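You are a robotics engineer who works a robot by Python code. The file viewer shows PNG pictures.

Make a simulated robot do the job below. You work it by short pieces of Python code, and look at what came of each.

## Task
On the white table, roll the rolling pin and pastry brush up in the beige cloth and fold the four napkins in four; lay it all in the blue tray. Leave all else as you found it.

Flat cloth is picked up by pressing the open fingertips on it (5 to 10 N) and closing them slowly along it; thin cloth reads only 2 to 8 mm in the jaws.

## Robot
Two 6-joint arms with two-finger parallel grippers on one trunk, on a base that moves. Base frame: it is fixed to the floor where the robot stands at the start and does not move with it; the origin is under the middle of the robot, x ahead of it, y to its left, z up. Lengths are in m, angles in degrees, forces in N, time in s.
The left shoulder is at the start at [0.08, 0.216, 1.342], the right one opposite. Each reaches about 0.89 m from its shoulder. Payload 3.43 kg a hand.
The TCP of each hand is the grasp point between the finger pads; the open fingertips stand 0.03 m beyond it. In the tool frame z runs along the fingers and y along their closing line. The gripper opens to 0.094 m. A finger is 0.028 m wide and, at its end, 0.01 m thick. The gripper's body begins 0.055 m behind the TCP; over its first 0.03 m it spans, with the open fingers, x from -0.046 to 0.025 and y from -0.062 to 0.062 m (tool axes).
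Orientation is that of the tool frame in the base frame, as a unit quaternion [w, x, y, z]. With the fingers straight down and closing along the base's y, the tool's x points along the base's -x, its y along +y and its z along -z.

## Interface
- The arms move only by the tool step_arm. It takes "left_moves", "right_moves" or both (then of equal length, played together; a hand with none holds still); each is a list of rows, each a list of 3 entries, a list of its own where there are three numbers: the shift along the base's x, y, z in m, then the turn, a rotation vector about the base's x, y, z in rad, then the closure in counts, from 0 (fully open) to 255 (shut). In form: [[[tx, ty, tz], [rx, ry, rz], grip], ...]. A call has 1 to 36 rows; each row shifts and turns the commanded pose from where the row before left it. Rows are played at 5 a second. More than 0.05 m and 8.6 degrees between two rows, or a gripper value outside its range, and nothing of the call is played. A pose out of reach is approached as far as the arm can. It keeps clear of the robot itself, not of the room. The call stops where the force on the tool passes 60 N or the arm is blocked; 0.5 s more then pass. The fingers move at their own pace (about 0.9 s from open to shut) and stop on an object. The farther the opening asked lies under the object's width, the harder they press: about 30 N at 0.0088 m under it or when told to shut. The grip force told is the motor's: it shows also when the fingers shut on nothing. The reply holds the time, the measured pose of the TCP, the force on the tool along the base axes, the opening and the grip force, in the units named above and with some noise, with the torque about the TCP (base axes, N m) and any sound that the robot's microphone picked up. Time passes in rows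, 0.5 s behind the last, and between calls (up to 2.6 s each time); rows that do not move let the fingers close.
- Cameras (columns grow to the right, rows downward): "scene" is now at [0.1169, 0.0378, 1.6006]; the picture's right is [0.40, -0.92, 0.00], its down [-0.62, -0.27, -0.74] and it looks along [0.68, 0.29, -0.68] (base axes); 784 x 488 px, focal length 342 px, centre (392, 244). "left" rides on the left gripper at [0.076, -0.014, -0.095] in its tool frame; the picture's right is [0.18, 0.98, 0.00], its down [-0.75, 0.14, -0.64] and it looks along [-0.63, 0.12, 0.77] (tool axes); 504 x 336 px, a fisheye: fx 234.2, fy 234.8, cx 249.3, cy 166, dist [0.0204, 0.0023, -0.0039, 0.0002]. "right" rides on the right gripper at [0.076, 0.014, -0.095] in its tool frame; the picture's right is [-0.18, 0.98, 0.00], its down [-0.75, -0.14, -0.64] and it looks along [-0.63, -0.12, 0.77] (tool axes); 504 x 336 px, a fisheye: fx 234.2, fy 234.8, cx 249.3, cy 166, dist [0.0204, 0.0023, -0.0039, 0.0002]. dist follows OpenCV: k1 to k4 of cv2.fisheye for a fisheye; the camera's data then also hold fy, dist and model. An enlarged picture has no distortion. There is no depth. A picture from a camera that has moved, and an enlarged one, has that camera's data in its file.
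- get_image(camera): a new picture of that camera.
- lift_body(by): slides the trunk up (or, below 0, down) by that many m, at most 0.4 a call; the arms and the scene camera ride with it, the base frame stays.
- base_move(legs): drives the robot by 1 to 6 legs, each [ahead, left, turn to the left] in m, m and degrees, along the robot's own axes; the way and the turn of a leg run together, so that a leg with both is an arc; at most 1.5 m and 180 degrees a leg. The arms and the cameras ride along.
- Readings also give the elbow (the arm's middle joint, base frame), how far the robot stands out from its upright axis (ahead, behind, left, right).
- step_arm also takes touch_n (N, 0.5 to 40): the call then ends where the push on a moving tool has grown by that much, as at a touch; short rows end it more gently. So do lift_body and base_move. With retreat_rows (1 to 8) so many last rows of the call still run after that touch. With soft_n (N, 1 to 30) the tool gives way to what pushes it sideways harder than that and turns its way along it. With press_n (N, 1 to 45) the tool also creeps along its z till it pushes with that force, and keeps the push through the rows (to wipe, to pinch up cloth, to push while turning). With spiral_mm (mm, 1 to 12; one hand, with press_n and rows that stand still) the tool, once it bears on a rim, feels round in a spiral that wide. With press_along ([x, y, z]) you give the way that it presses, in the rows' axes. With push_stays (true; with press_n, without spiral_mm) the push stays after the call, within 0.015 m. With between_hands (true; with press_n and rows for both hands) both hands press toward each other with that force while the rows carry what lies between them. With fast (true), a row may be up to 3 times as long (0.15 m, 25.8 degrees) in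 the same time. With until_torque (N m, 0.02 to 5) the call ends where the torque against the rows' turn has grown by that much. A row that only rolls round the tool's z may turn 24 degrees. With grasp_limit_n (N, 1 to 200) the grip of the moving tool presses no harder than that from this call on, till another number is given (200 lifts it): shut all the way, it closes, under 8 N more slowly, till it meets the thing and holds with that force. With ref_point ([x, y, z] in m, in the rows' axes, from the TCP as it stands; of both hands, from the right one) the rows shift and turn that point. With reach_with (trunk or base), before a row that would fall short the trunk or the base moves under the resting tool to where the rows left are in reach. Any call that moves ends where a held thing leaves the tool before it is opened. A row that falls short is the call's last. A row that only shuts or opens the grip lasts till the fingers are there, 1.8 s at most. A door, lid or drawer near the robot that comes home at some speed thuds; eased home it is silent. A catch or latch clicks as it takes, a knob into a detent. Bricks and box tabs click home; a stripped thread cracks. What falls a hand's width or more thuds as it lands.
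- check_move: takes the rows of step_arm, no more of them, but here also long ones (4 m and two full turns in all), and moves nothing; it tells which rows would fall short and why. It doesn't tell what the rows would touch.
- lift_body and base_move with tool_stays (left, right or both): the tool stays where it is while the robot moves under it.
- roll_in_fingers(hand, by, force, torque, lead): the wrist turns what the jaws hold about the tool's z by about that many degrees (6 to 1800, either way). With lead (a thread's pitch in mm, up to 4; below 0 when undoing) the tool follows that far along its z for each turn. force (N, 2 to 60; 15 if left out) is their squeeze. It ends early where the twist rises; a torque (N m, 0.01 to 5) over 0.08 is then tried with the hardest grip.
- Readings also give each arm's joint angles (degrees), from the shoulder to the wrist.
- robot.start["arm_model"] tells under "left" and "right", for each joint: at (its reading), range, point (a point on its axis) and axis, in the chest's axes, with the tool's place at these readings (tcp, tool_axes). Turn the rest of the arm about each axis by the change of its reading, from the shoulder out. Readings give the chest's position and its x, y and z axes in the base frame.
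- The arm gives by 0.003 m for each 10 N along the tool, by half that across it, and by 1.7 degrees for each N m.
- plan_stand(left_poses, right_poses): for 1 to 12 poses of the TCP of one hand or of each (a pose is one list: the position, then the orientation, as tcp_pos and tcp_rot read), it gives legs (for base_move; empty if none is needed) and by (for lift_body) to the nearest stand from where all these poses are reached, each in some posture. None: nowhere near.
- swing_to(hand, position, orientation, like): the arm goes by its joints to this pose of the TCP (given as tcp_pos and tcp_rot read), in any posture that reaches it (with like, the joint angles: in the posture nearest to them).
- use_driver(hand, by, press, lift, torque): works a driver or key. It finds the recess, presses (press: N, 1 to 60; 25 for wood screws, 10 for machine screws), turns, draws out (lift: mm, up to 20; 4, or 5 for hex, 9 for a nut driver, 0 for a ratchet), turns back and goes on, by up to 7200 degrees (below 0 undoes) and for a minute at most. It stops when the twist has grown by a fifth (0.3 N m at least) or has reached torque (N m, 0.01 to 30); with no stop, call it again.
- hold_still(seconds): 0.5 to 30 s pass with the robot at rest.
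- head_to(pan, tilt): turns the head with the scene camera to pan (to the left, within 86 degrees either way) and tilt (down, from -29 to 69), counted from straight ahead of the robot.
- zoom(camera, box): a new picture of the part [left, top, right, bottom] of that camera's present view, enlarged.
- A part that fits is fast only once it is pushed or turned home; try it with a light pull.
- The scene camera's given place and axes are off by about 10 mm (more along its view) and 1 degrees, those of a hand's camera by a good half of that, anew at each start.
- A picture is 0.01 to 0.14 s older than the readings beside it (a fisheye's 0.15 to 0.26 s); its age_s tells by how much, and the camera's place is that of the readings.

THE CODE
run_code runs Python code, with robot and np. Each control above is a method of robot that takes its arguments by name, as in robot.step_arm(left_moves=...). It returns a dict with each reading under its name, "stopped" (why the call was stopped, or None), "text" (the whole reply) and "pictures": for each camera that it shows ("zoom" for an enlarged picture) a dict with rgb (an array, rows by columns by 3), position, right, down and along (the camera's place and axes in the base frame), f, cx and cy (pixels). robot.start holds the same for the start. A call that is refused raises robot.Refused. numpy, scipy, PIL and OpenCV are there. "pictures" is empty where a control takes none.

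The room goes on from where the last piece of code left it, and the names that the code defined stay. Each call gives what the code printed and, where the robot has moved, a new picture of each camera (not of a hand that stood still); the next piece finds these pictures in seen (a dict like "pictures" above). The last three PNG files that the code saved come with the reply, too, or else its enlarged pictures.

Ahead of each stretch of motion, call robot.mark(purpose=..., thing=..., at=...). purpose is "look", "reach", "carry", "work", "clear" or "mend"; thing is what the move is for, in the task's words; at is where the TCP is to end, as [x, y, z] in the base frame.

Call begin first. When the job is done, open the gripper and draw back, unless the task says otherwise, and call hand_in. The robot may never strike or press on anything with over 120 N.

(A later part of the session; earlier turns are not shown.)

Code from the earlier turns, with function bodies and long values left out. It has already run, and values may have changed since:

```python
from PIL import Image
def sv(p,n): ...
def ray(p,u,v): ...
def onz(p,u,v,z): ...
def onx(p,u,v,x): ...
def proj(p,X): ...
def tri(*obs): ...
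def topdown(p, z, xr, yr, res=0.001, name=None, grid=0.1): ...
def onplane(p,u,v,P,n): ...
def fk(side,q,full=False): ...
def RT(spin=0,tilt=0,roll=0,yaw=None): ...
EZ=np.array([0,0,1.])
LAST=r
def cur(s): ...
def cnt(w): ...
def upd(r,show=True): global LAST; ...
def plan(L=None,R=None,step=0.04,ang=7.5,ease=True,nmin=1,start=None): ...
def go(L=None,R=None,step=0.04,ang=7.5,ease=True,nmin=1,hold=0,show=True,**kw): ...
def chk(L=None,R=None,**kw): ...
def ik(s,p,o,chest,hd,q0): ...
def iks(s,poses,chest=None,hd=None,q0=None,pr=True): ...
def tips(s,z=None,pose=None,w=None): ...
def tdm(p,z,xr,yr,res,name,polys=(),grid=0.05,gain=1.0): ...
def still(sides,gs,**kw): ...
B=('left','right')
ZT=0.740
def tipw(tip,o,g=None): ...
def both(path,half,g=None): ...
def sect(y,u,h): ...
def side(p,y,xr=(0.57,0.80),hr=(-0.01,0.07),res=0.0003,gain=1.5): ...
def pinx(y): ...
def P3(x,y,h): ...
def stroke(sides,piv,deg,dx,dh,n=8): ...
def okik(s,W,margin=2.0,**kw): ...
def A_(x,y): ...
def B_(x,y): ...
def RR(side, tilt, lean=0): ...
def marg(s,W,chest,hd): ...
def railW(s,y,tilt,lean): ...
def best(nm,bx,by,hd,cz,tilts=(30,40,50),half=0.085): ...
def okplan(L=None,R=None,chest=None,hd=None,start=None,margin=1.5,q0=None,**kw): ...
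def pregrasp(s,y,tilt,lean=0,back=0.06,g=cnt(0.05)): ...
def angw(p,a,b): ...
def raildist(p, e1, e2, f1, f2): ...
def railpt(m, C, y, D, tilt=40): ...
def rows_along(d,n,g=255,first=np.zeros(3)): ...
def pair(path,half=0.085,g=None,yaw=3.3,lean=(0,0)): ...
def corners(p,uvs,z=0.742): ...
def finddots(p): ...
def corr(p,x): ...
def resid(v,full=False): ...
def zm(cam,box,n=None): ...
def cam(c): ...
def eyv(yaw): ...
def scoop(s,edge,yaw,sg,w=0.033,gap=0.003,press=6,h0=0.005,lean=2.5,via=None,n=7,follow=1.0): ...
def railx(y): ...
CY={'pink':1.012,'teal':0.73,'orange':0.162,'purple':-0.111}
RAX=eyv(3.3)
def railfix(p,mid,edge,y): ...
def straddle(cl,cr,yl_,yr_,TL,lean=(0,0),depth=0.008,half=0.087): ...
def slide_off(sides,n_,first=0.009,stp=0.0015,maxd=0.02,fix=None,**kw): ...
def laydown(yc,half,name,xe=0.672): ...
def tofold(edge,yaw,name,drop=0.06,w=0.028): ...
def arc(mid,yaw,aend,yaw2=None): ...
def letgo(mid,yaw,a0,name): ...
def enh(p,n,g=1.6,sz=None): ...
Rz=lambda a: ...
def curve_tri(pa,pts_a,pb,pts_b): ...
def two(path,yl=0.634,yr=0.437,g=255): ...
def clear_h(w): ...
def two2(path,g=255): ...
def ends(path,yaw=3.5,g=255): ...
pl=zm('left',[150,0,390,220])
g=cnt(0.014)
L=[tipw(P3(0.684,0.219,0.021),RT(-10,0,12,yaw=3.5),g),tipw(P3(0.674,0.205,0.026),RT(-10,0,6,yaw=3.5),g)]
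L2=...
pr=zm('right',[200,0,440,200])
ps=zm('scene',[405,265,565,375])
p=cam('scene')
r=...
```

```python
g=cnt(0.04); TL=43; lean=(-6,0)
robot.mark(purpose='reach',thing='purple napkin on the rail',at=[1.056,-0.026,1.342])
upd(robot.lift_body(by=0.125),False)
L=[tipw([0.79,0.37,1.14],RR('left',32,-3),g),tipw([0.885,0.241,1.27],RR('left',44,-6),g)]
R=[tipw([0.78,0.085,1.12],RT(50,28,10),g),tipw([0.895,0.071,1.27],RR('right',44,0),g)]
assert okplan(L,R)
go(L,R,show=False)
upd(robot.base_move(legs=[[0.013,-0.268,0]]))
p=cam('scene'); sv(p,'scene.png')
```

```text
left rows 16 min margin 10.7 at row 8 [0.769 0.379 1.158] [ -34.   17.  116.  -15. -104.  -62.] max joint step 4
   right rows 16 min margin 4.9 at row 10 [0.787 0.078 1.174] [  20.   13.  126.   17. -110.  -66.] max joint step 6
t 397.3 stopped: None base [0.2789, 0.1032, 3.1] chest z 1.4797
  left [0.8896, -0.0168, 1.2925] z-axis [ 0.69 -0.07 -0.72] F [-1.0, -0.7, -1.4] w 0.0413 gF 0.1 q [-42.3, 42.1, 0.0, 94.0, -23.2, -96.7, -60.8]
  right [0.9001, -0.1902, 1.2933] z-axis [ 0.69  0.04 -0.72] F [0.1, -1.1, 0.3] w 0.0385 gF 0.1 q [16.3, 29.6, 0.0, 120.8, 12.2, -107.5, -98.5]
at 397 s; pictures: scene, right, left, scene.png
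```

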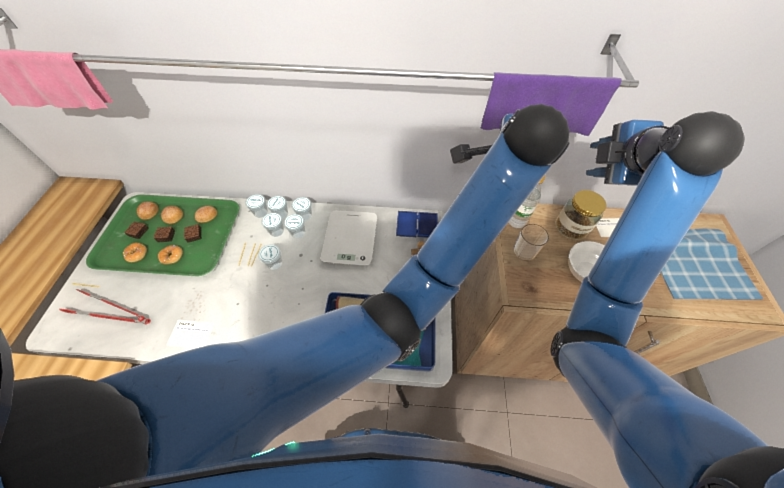

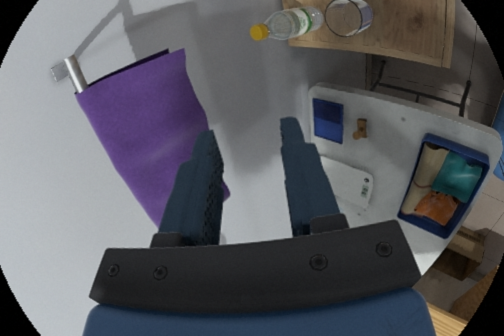

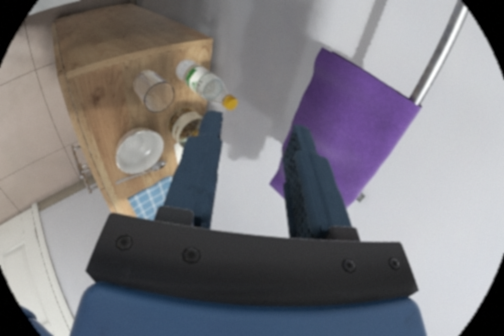

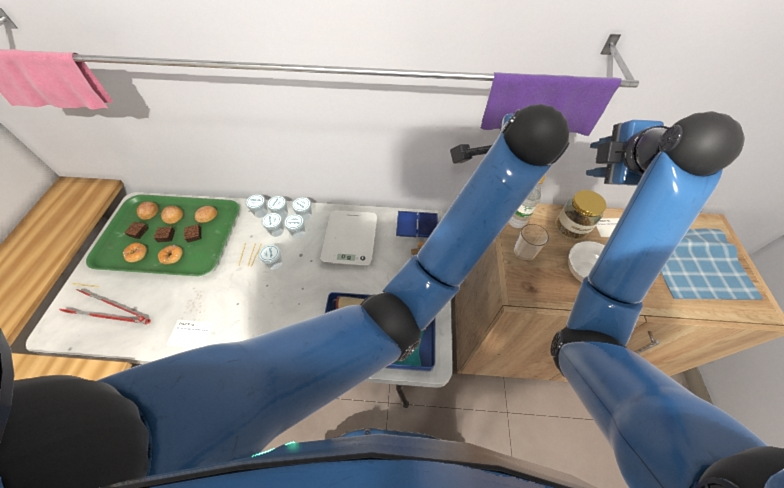

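```python
aL=zm('left',[350,20,490,160],'a1.png'); aR=zm('right',[30,20,150,140],'a2.png'); aS=zm('scene',[460,30,660,140],'a3.png')
L=[tipw([0.965,-0.026,1.35],RR('left',46,-6),g),pregrasp('left',-0.026,TL,-6,back=0.055,g=g)]
R=[tipw([0.975,-0.196,1.35],RR('right',46,0),g),pregrasp('right',-0.196,TL,0,back=0.055,g=g)]
assert okplan(L,R,step=0.03)
go(L,R,step=0.03,hold=1)
bL=zm('left',[165,0,325,130],'b1.png'); bR=zm('right',[195,0,355,130],'b2.png')
im=np.concatenate([np.concatenate([aL['rgb'],aR['rgb']],1),np.concatenate([bL['rgb'],bR['rgb']],1)],0); Image.fromarray(im).save('q.png'); sv(aS,'a3.png')
print(aL['rgb'].shape,bL['rgb'].shape)
```

```text
left rows 7 min margin 17.4 at row 2 [ 0.908 -0.021  1.333] [-42.  48.  90. -23. -98. -62.] max joint step 9
   right rows 7 min margin 4.7 at row 3 [ 0.935 -0.196  1.355] [  16.   40.  115.   13. -110.  -97.] max joint step 7
t 399.4 stopped: None base [0.2788, 0.1032, 3.1] chest z 1.4797
  left [1.0077, -0.0287, 1.3932] z-axis [ 0.68 -0.06 -0.73] F [-0.9, -0.1, -2.5] w 0.0413 gF 0.1 q [-35.9, 67.2, 0.0, 61.3, -18.6, -88.8, -62.4]
  right [1.0175, -0.2019, 1.3933] z-axis [ 0.68  0.04 -0.73] F [-0.5, -1.4, 1.9] w 0.0385 gF 0.1 q [14.2, 53.9, 0.0, 93.2, 10.3, -104.8, -97.7]
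   ["left joints allow a turn about the tool's z of: [110.0, -230.0]", "right joints allow a turn about the tool's z of: [270.0, -70.0]"]
(504, 504, 3) (504, 504, 3)
at 399 s; pictures: scene, right, left, b2.png, q.png, a3.png
```

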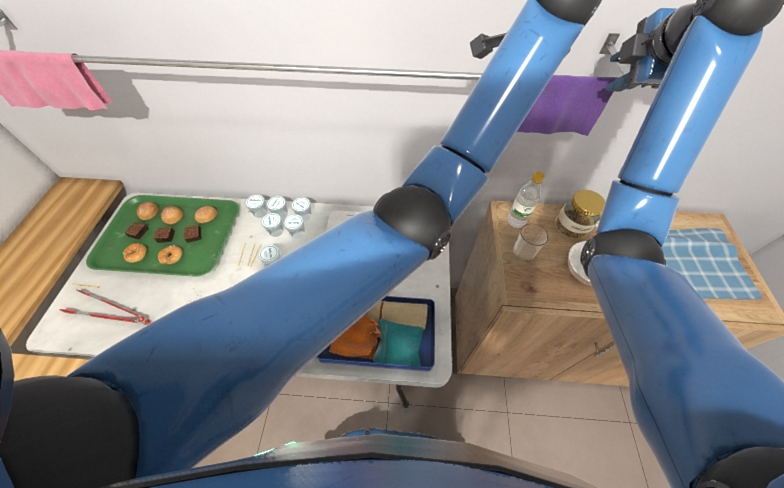

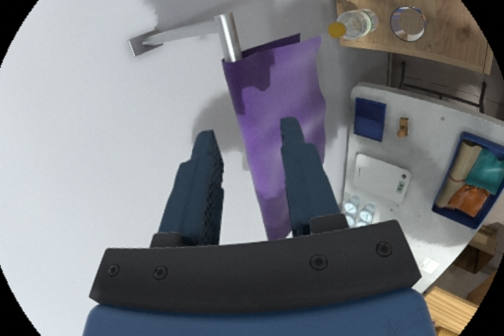

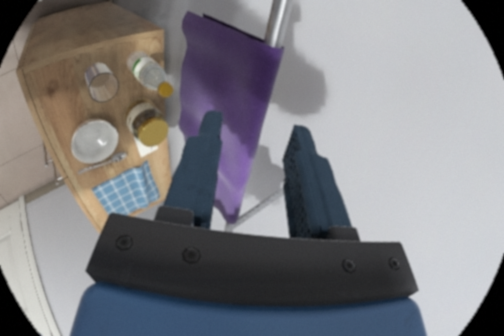

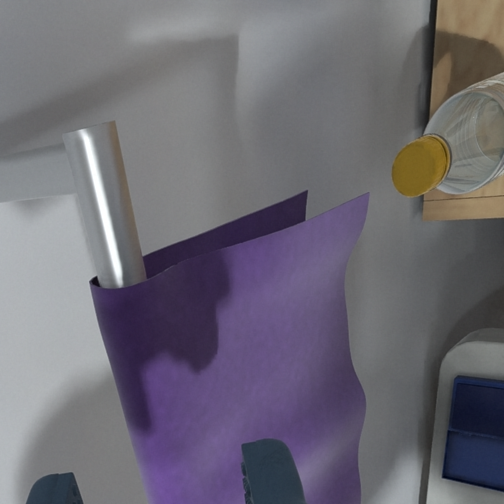

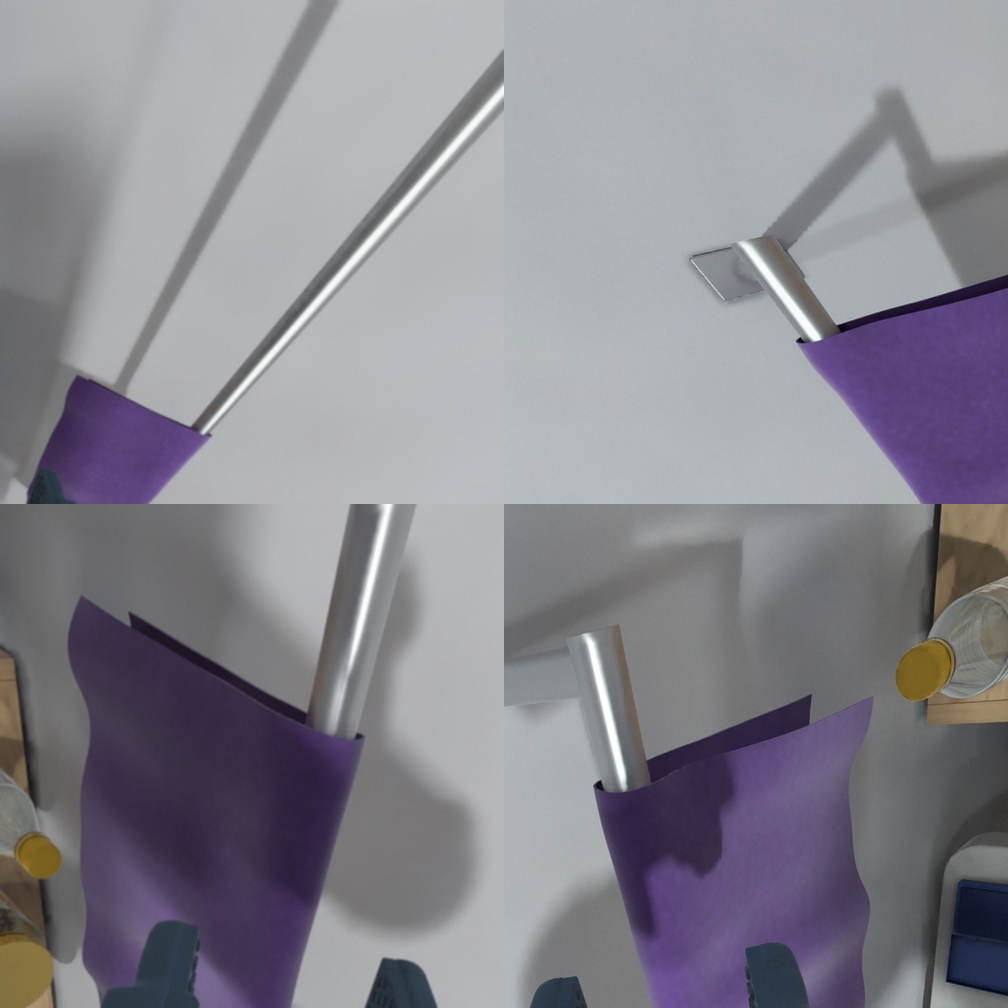

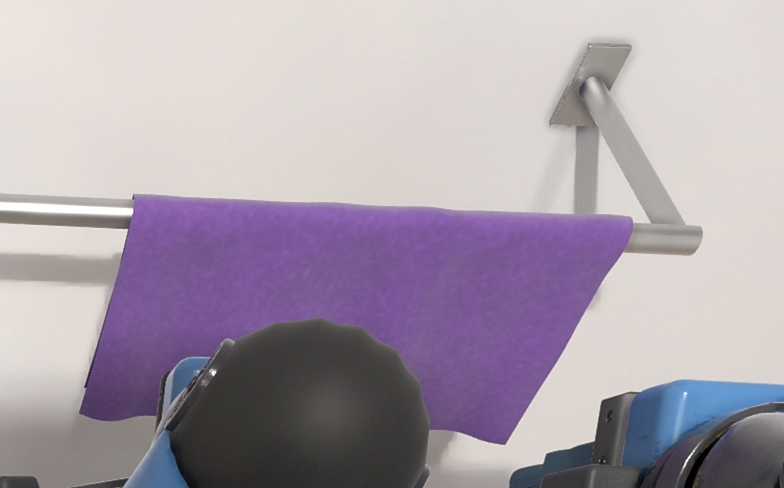

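```python
cl,e1=tri((aL,201,430),(bL,332,229)); cr,e2=tri((aR,320,338),(bR,122,282)); print(cl,e1,cr,e2)
print(tri((aL,201,430),(bL,332,229),(aS,131,213)),tri((aR,320,338),(bR,122,282),(aS,628,238)))
print('low near L',tri((aL,78,376),(bL,80,93),(aS,80,413)),'low far L',tri((bL,130,108),(aS,85,387)),'low near R',tri((bR,369,193),(aS,505,443)))
n_=RT(0,TL,yaw=3.3).apply([0,0,1])
for s,c_ in (('left',cl),('right',cr)):
    print(s,cur(s)[1].inv().apply(c_-cur(s)[0]))
```

```text
[1.071  0.0134 1.3322] [0.0025 0.0025] [ 1.0862 -0.2338  1.3296] [0.0034 0.0034]
(array([1.0711, 0.0118, 1.3318]), array([0.004 , 0.001 , 0.0031])) (array([ 1.0802, -0.2363,  1.3324]), array([0.005 , 0.0031, 0.0024]))
low near L (array([1.0627, 0.0128, 1.2154]), array([0.0027, 0.0004, 0.0032])) low far L (array([1.0808, 0.0096, 1.2186]), array([0.0018, 0.0018])) low near R (array([ 1.0719, -0.2334,  1.2124]), array([0.0002, 0.0002]))
left [0.0474 0.0065 0.0849]
right [ 0.0358 -0.0056  0.0921]
at 399 s; pictures: none, as the robot has not moved
```

```python
def onray(p,u,v,X):
    o,d=ray(p,u,v); return o+d*((X-o)@d)
cl2=onray(bL,332,229,cl); cr2=onray(bR,122,282,np.array([1.0845,-0.2345,1.331])); print(cl2,cr2)
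for p_,a,b,c_ in ((bL,(305,222),(358,236),cl2),(bR,(97,286),(147,278),cr2)):
    o,d1=ray(p_,*a); o,d2=ray(p_,*b); print('dia',np.linalg.norm(d1-d2)*np.linalg.norm(c_-o))
NN,ym=straddle(cl2,cr2,0.0135,-0.2365,TL,lean=(-6,0),depth=0.0135,half=0.085)
bL2=zm('left',[190,40,330,180],'b1.png'); bR2=zm('right',[180,40,320,180],'b2.png')
Image.fromarray(np.concatenate([bL2['rgb'],bR2['rgb']],1)).save('q.png')
```

```text
[1.0705 0.011  1.3326] [ 1.0851 -0.2376  1.3304]
dia 0.014576628245007791
dia 0.014606172851208257
   left rows 6 min margin 27.8 at row 1 [ 1.014 -0.028  1.389] [-36.  68.  59. -18. -87. -62.] max joint step 5
   right rows 6 min margin 11.5 at row 1 [ 1.023 -0.201  1.389] [  14.   54.   92.   10. -104.  -98.] max joint step 3
t 401.3 stopped: None base [0.2789, 0.1032, 3.1] chest z 1.4797
  left [1.0613, -0.025, 1.3445] z-axis [ 0.68 -0.06 -0.73] F [-0.2, 0.2, -1.1] w 0.0413 gF 0.1 q [-33.1, 72.3, 0.0, 40.5, -17.6, -73.0, -59.8]
  right [1.0712, -0.1976, 1.3425] z-axis [ 0.68  0.04 -0.73] F [-1.0, -1.5, 1.1] w 0.0385 gF 0.2 q [12.7, 54.3, 0.0, 79.7, 8.9, -91.6, -99.7]
   ["left joints allow a turn about the tool's z of: [110.0, -230.0]", "right joints allow a turn about the tool's z of: [270.0, -70.0]"]
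t 403.7 stopped: None base [0.2789, 0.1032, 3.1] chest z 1.4797
  left [1.0602, -0.0249, 1.3439] z-axis [ 0.68 -0.06 -0.73] F [-3.3, 0.9, -0.9] w 0.0164 gF 12.6 q [-33.2, 72.0, 0.0, 41.1, -17.8, -73.3, -59.7]
  right [1.0715, -0.1976, 1.3431] z-axis [ 0.68  0.04 -0.73] F [3.3, -1.2, 3.1] w 0.0157 gF 14.5 q [12.7, 54.3, 0.0, 79.7, 9.0, -91.5, -99.6]
   ["left joints allow a turn about the tool's z of: [110.0, -230.0]", "right joints allow a turn about the tool's z of: [270.0, -70.0]"]
left shift across -0.0012 force across -3.0
right shift across 0.0006 force across 4.5
at 404 s; pictures: scene, right, left, b1.png, b2.png, q.png
```

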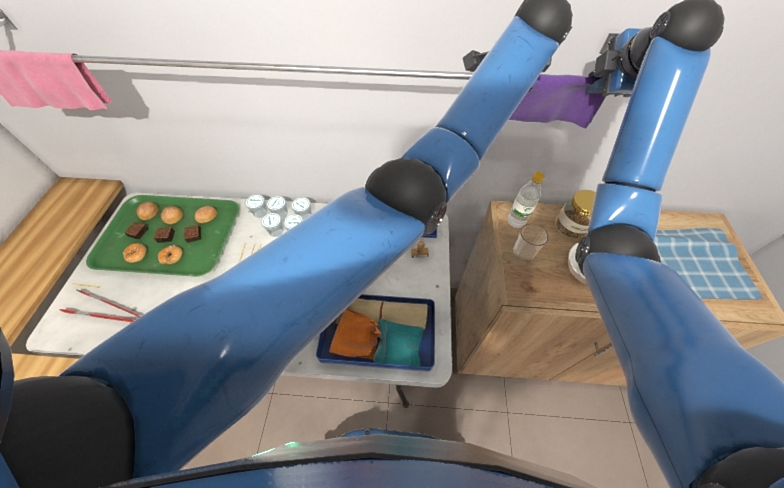

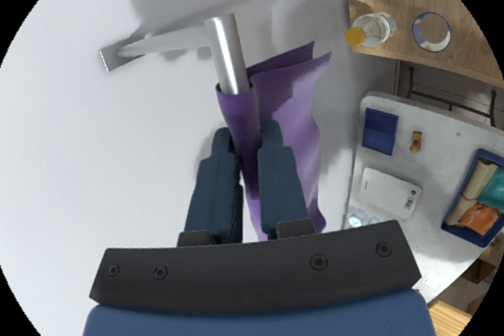

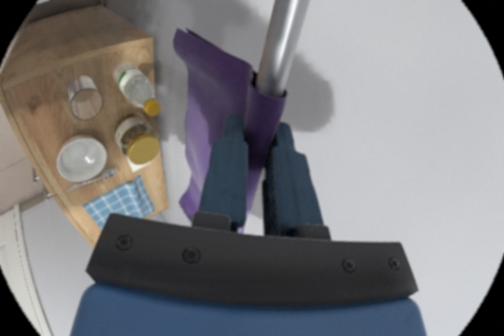

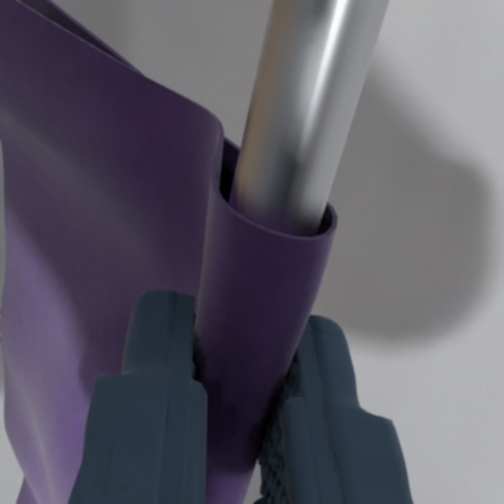

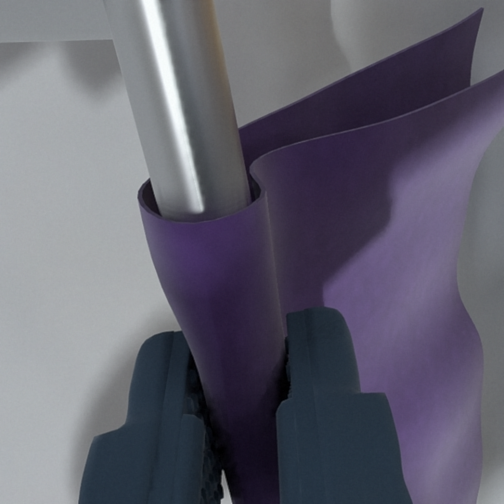

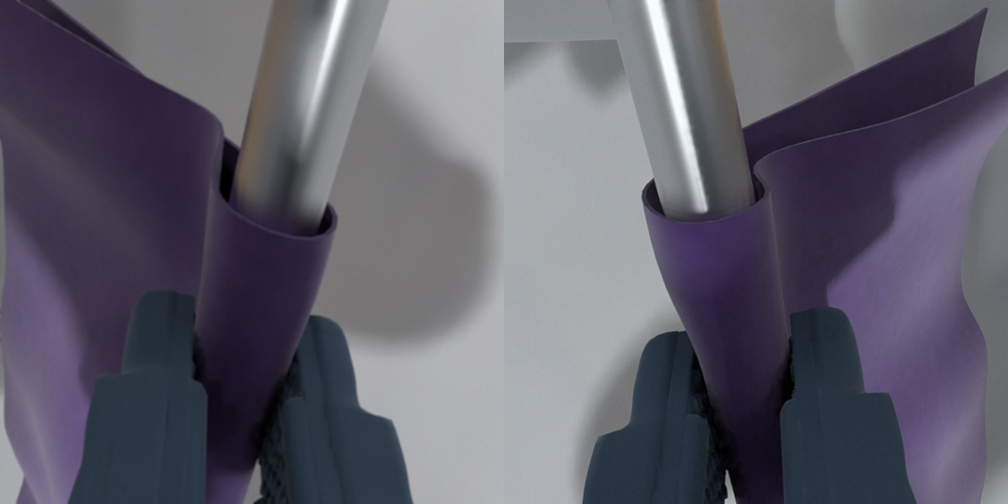

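```python
e_=RT(0,TL,yaw=3.3).apply([-1,0,0])
robot.mark(purpose='carry',thing='purple napkin: off the rail, to the table',at=[0.66,0.61,0.78])
slide_off(B,NN,first=0.012,maxd=0.024,fix={'left':-0.0008*e_,'right':0.001*e_},grasp_limit_n=25)
bL2=zm('left',[190,40,330,180],'b1.png'); bR2=zm('right',[180,40,320,180],'b2.png')
Image.fromarray(np.concatenate([bL2['rgb'],bR2['rgb']],1)).save('q.png')
```

```text
[('left', 0.012, 0.0157, 27.3, 9.1), ('right', 0.012, 0.0157, 29.2, 10.1)] None
[('left', 0.0135, 0.0157, 27.4, 9.7), ('right', 0.0135, 0.0157, 29.2, 10.3)] None
[('left', 0.015, 0.0157, 27.3, 10.6), ('right', 0.015, 0.0157, 29.7, 8.5)] None
[('left', 0.0165, 0.0157, 27.4, 12.3), ('right', 0.0165, 0.0157, 29.6, 8.8)] None
[('left', 0.018, 0.0021, 30.1, -2.8), ('right', 0.018, 0.0021, 30.3, -4.5)] None
at 411 s; pictures: scene, right, left, b1.png, b2.png, q.png
```

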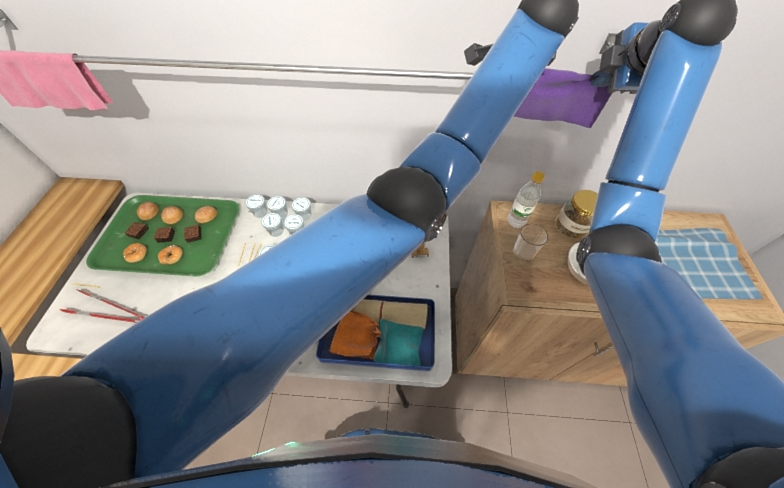

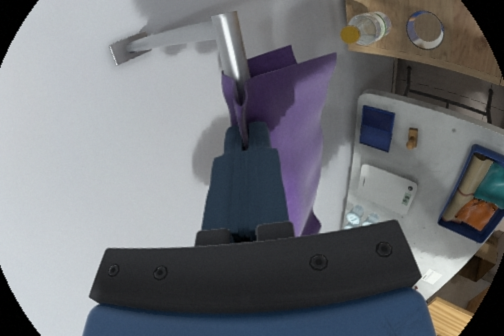

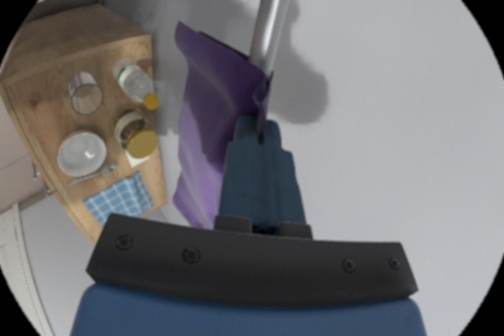

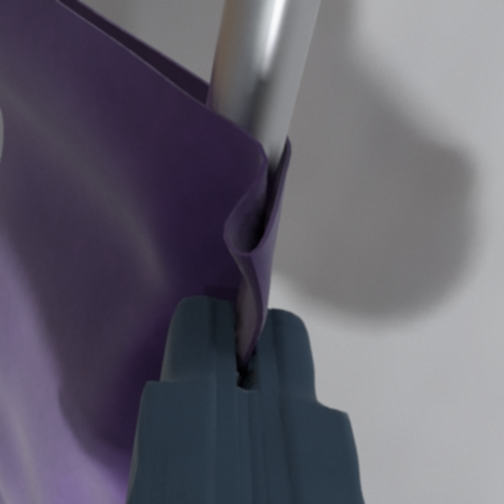

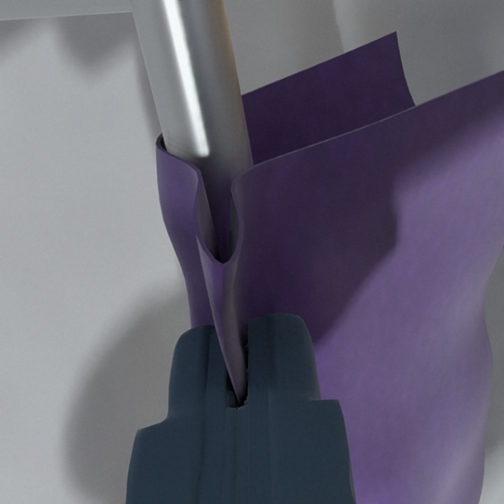

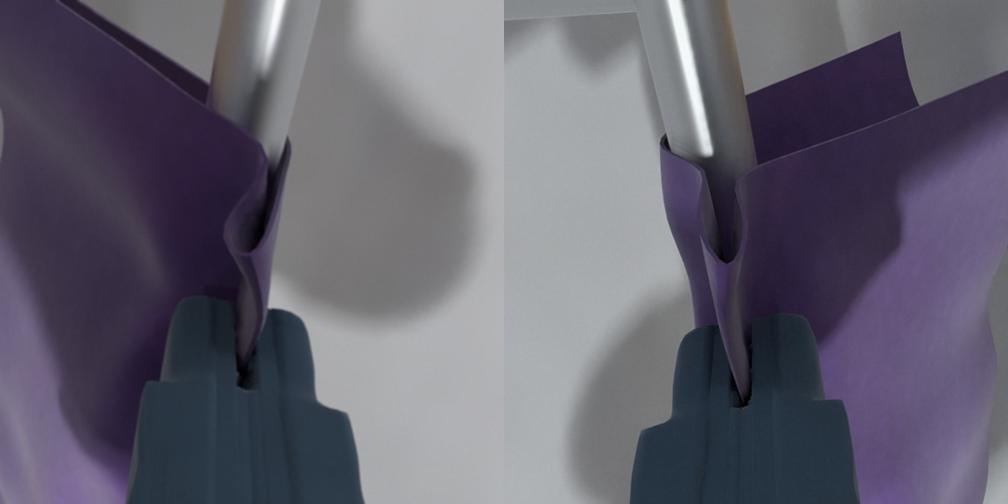

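```python
def tipc(s): return cur(s)[0]+cur(s)[1].apply([0,0,0.03])
tl_,tr_=tipc('left'),tipc('right'); half=np.linalg.norm(tl_-tr_)/2; c0=(tl_+tr_)/2; print(tl_,tr_,half)
xr=1.078; yc=c0[1]
L,R=pair([(xr-0.035,yc-0.002,1.372,46,(-6,0)),(xr-0.115,yc-0.004,1.368,57,(-4,0)),(0.915,yc+0.03,1.29,56,(0,0))],half=half)
assert okplan(L,R,step=0.03)
go(L,R,step=0.03)
```

```text
[ 1.0695 -0.0273  1.3413] [ 1.079  -0.1968  1.3358] 0.08494676416259467
   left rows 9 min margin 23.7 at row 7 [ 0.901 -0.019  1.353] [-45.  45.  95. -35. -91. -62.] max joint step 10
   right rows 9 min margin 13.2 at row 4 [ 0.972 -0.202  1.389] [  16.   44.  110.   13. -102.  -97.] max joint step 9
t 413.6 stopped: None base [0.2789, 0.1032, 3.1] chest z 1.4797
  left [0.8846, 0.0019, 1.3013] z-axis [ 0.82  0.05 -0.57] F [-0.2, 0.1, -0.4] w 0.0021 gF 30.2 q [-44.7, 37.3, 0.0, 99.1, -35.6, -90.8, -60.7]
  right [0.8963, -0.1681, 1.3054] z-axis [ 0.82  0.05 -0.56] F [-1.3, -2.5, 0.1] w 0.0021 gF 30.2 q [13.8, 23.3, 0.0, 127.5, 11.6, -95.9, -97.1]
   ["left joints allow a turn about the tool's z of: [110.0, -230.0]", "right joints allow a turn about the tool's z of: [270.0, -70.0]"]
at 414 s; pictures: scene, right, left
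```

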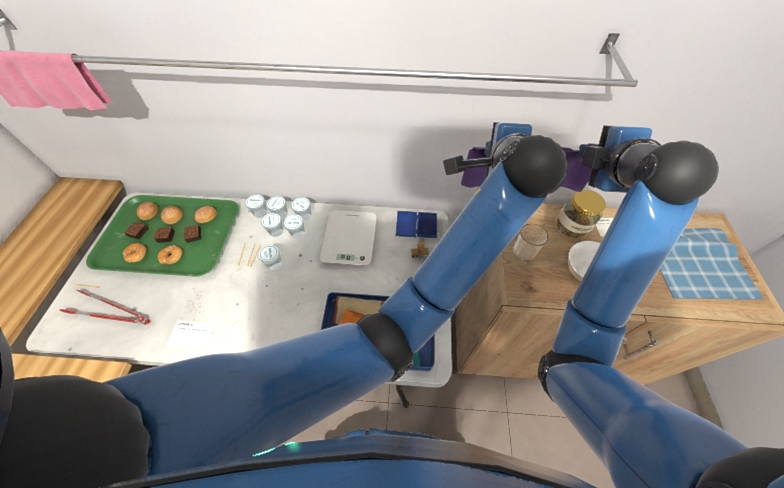

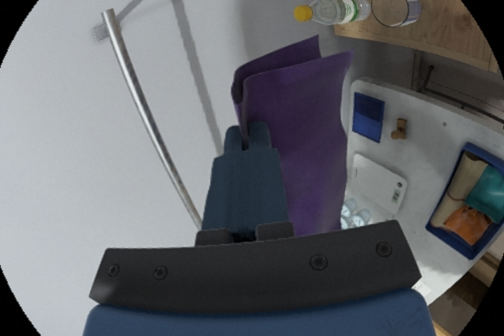

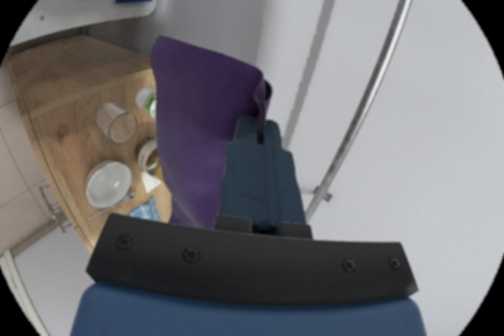

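```python
upd(robot.base_move(legs=[[-0.012,0.265,0]]),False)
upd(robot.lift_body(by=-0.10),False)
c0=(tipc('left')+tipc('right'))/2; print(c0)
L,R=pair([(0.84,0.37,1.06,45),(0.79,0.53,0.90,32)],half=half)
assert okplan(L,R,step=0.04)
go(L,R,step=0.04,hold=1)
ps=zm('scene',[270,230,440,345]); enh(ps,'z1.png',1.4,1.3)
```

```text
[0.8892 0.1781 1.1873]
   left rows 13 min margin 21.4 at row 4 [0.833 0.376 1.137] [-34.  23. 115. -26. -94. -67.] max joint step 5
   right rows 13 min margin 17.9 at row 3 [0.851 0.174 1.159] [  0.  17. 129.   1. -95. -91.] max joint step 6
t 422.8 stopped: None base [0.2546, 0.367, 2.5] chest z 1.3798
  left [0.7702, 0.613, 0.9237] z-axis [ 0.53  0.03 -0.85] F [-1.4, 0.6, -1.0] w 0.0021 gF 30.1 q [1.0, -1.1, 0.0, 112.4, 0.0, -79.3, -90.3]
  right [0.7798, 0.4433, 0.9242] z-axis [ 0.53  0.03 -0.85] F [-0.3, -2.0, 2.6] w 0.0021 gF 30.2 q [-38.3, 13.4, 0.0, 94.4, -19.3, -82.0, -54.1]
   ["left joints allow a turn about the tool's z of: [80.0, -260.0]", "right joints allow a turn about the tool's z of: [220.0, -110.0]"]
at 423 s; pictures: scene, right, left, z1.png
```

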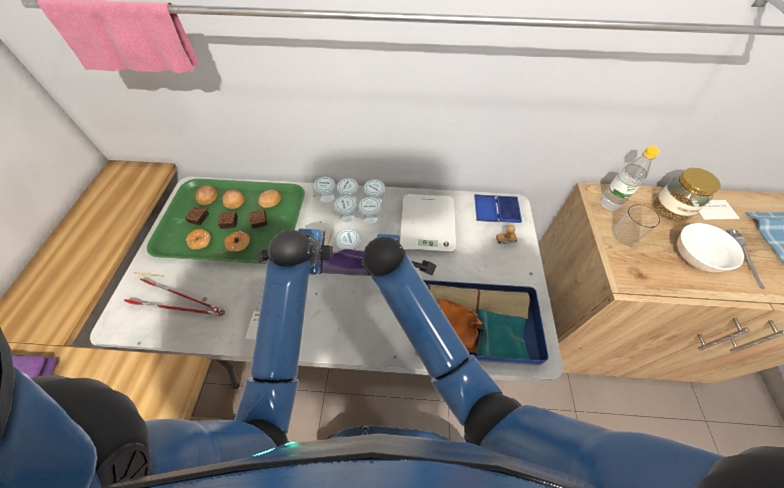

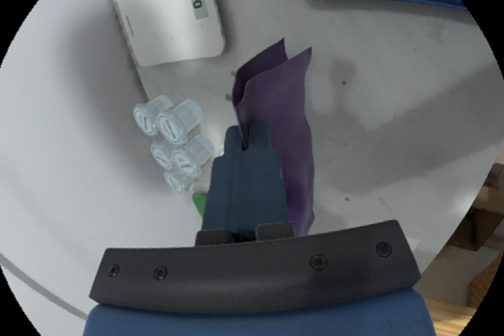

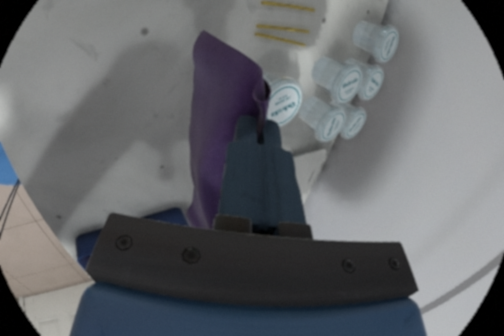

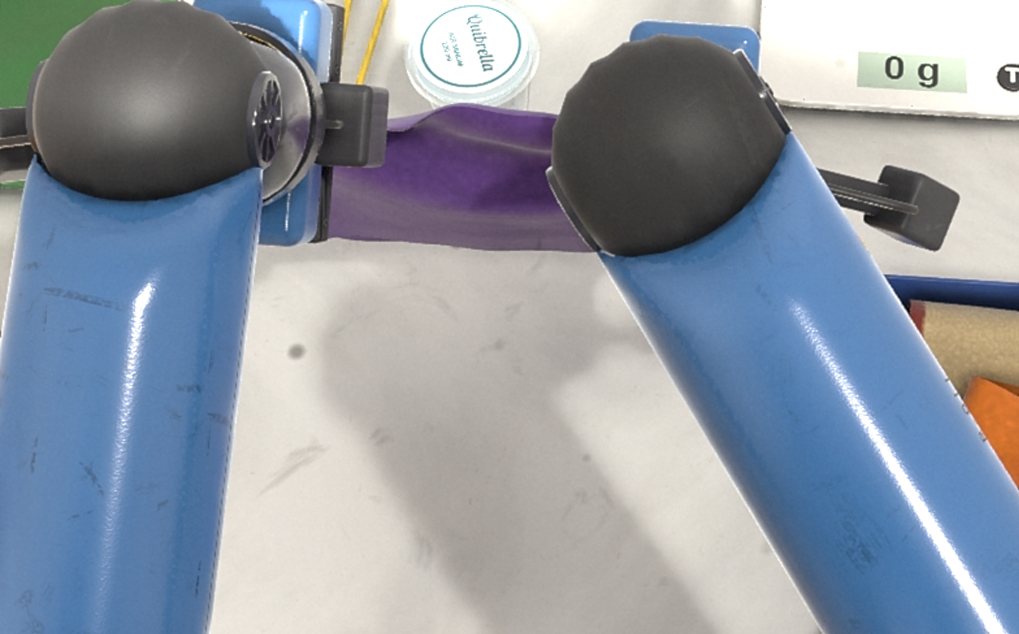

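```python
laydown(0.528,half,'purple napkin')
w=0.028; g=cnt(w+0.001); c=np.r_[0.706,0.657,ZT]+eyv(3.3)*(0.003-w/2)
L=[tipw(P3(0.665,c[1]-0.005,0.075),RT(-45,15),g),tipw(c+EZ*0.05,RT(0,0,-2.5,yaw=3.3),g)]
R=[tipw(P3(0.65,0.35,0.10),RT(50,22),g),tipw(P3(0.69,0.235,0.12),RT(0,12),g)]
robot.mark(purpose='reach',thing='purple napkin: its left end',at=[c[0],c[1],0.771])
assert okplan(L,R)
go(L,R)
ps=zm('scene',[290,265,430,355]); enh(ps,'z1.png',1.5,1.3)
tdm(ps,ZT+0.002,(0.60,0.82),(0.36,0.70),0.0004,'td.png',gain=1.5)
tdm(cam('left'),ZT+0.002,(0.60,0.82),(0.52,0.72),0.0003,'td2.png',gain=1.8)
```

```text
left rows 12 min margin 36.2 at row 1 [0.771 0.615 0.913] [  1.  -2. 111.   0. -77. -91.] max joint step 4
   right rows 12 min margin 35.0 at row 1 [0.78  0.445 0.913] [-39.  13.  92. -19. -80. -53.] max joint step 4
t 427.3 stopped: None base [0.2546, 0.367, 2.5] chest z 1.3798
  left [0.6477, 0.6104, 0.7794] z-axis [ 0.64  0.04 -0.77] F [-0.6, -0.2, -0.3] w 0.0178 gF 0.1 q [2.9, -23.6, 0.0, 102.7, 2.5, -39.1, -93.5]
  right [0.6579, 0.4405, 0.7789] z-axis [ 0.64  0.04 -0.76] F [-1.4, -2.4, 1.1] w 0.0178 gF 0.1 q [-54.1, -2.0, 0.0, 84.1, -36.2, -60.8, -24.5]
   ["left joints allow a turn about the tool's z of: [80.0, -260.0]", "right joints allow a turn about the tool's z of: [190.0, -140.0]"]
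t 429.0 stopped: None base [0.2546, 0.367, 2.5] chest z 1.3798
  left [0.6157, 0.6083, 0.8207] z-axis [ 0.53  0.03 -0.85] F [-0.9, 0.1, -2.9] w 0.0178 gF 0.1 q [3.0, -27.0, 0.0, 115.5, 1.6, -56.6, -92.9]
  right [0.6257, 0.4388, 0.8211] z-axis [ 0.52  0.03 -0.85] F [0.0, -2.5, -0.2] w 0.0178 gF 0.0 q [-55.3, -4.3, 0.0, 97.3, -26.3, -75.0, -32.8]
   ["left joints allow a turn about the tool's z of: [80.0, -260.0]", "right joints allow a turn about the tool's z of: [200.0, -140.0]"]
   left rows 15 min margin 17.6 at row 15 [0.707 0.647 0.82 ] [  8.   5.  92.   2. -97.  -7.] max joint step 7
   right rows 15 min margin 16.7 at row 15 [0.684 0.235 0.889] [-12.  -6. 116.  -2. -98.  11.] max joint step 4
t 432.5 stopped: None base [0.2546, 0.367, 2.5] chest z 1.3798
  left [0.7077, 0.6467, 0.8197] z-axis [-0.   -0.04 -1.  ] F [-1.9, 0.8, -0.3] w 0.0287 gF 0.0 q [7.7, 5.5, 0.0, 91.5, 2.2, -97.5, -6.8]
  right [0.6836, 0.2342, 0.8886] z-axis [ 0.21  0.01 -0.98] F [-0.2, -0.8, 0.0] w 0.029 gF 0.1 q [-12.0, -6.4, 0.0, 116.4, -2.4, -98.0, 11.1]
   ["left joints allow a turn about the tool's z of: [160.0, -180.0]", "right joints allow a turn about the tool's z of: [160.0, -180.0]"]
at 432 s; pictures: scene, right, left, z1.png, td.png, td2.png
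```

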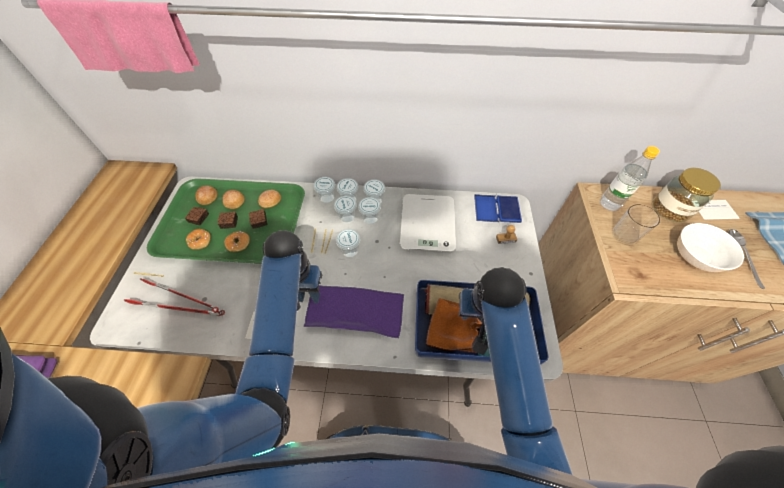

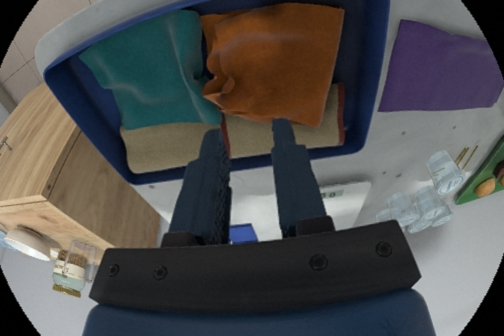

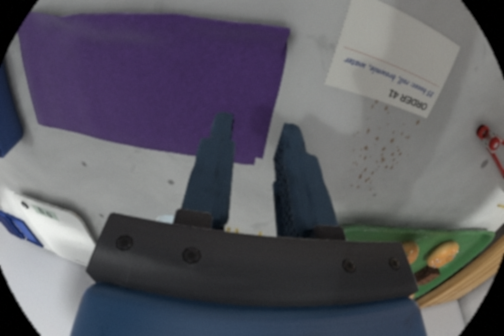

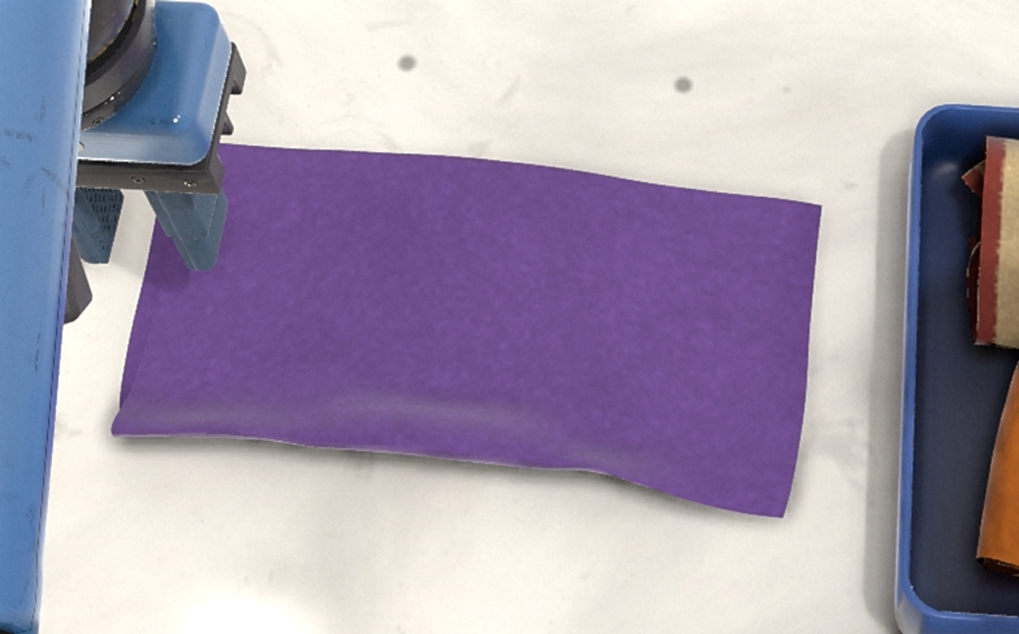

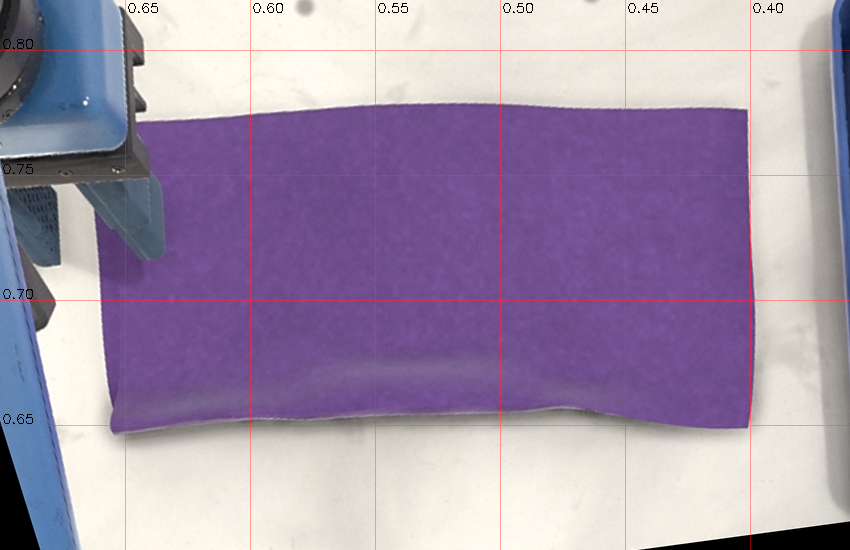

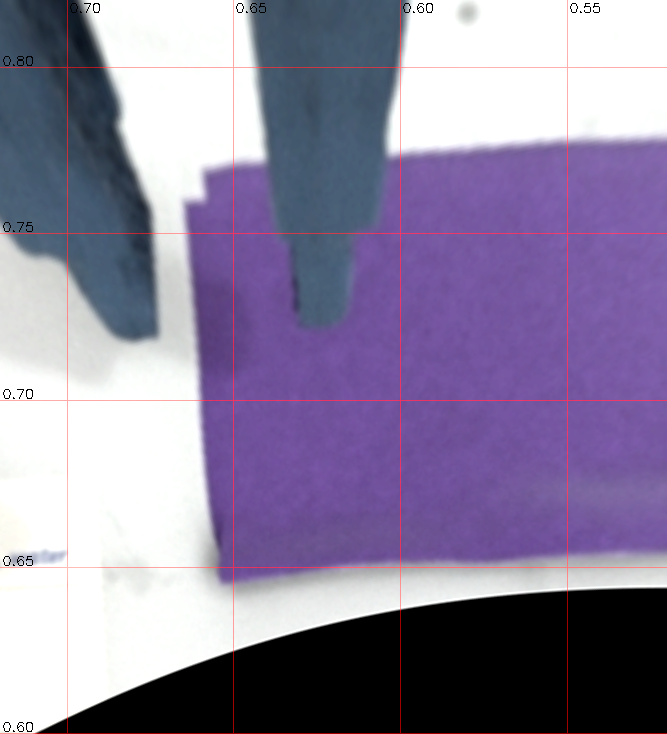

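```python
robot.mark(purpose='work',thing='purple napkin: second fold',at=[0.715,0.42,0.785])
scoop('left',np.array([0.707,0.6598]),3.0,+1,w=0.029,gap=0.0025,h0=0.0035)
wl=LAST['left_gripper_width']; print(wl)
mid=np.array([0.711,0.529]); yw=2.3; ey=eyv(yw); m3=np.r_[mid,ZT]
if 0.0018<=wl<=0.006:
    go(L=[tipw(m3+ey*0.099+EZ*0.025,RT(0,0,0,yaw=yw),255),tipw(m3+ey*0.083+EZ*0.052,RT(0,0,3,yaw=yw),255)],step=0.02)
pl=zm('left',[140,0,380,200]); enh(pl,'z2.png',1.9,1.5)
ps=zm('scene',[290,265,430,355]); enh(ps,'z1.png',1.5,1.3)
pr=zm('right',[360,0,504,150]); enh(pr,'z3.png',1.9,1.5)
```

```text
t 435.0 stopped: None base [0.2546, 0.367, 2.5] chest z 1.38
  left [0.7067, 0.6493, 0.7706] z-axis [ 0.   -0.05 -1.  ] F [-1.2, 0.9, 7.9] w 0.0287 gF 0.1 q [8.3, 6.0, 0.0, 82.0, 2.6, -88.4, -7.9]
  right [0.6832, 0.2343, 0.8888] z-axis [ 0.21  0.01 -0.98] F [-0.2, -0.6, 0.1] w 0.029 gF 0.1 q [-12.1, -6.4, 0.0, 116.4, -2.5, -98.0, 11.1]
   ["left joints allow a turn about the tool's z of: [160.0, -180.0]"]
t 437.0 stopped: None base [0.2546, 0.367, 2.5] chest z 1.3798
  left [0.708, 0.6366, 0.7713] z-axis [ 0.   -0.05 -1.  ] F [-1.0, 1.1, 5.2] w 0.0024 gF 6.7 q [6.5, 5.7, 0.0, 82.5, 2.8, -88.5, -6.3]
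  right [0.6835, 0.2343, 0.8886] z-axis [ 0.21  0.01 -0.98] F [-0.9, -2.9, 0.4] w 0.029 gF 0.1 q [-12.1, -6.4, 0.0, 116.4, -2.5, -98.0, 11.1]
   ["left joints allow a turn about the tool's z of: [160.0, -170.0]"]
0.0024
t 438.2 stopped: None base [0.2546, 0.367, 2.5] chest z 1.3798
  left [0.7069, 0.6104, 0.82] z-axis [-0.    0.05 -1.  ] F [-0.1, 0.8, -1.9] w 0.0024 gF 6.2 q [-0.3, 4.3, 0.0, 93.0, -2.9, -97.2, -0.3]
  right [0.6837, 0.2345, 0.8887] z-axis [ 0.21  0.01 -0.98] F [-0.8, -2.4, -0.1] w 0.029 gF 0.1 q [-12.1, -6.4, 0.0, 116.4, -2.5, -98.0, 11.1]
   ["left joints allow a turn about the tool's z of: [170.0, -170.0]"]
at 438 s; pictures: scene, left, z2.png, z1.png, z3.png
```

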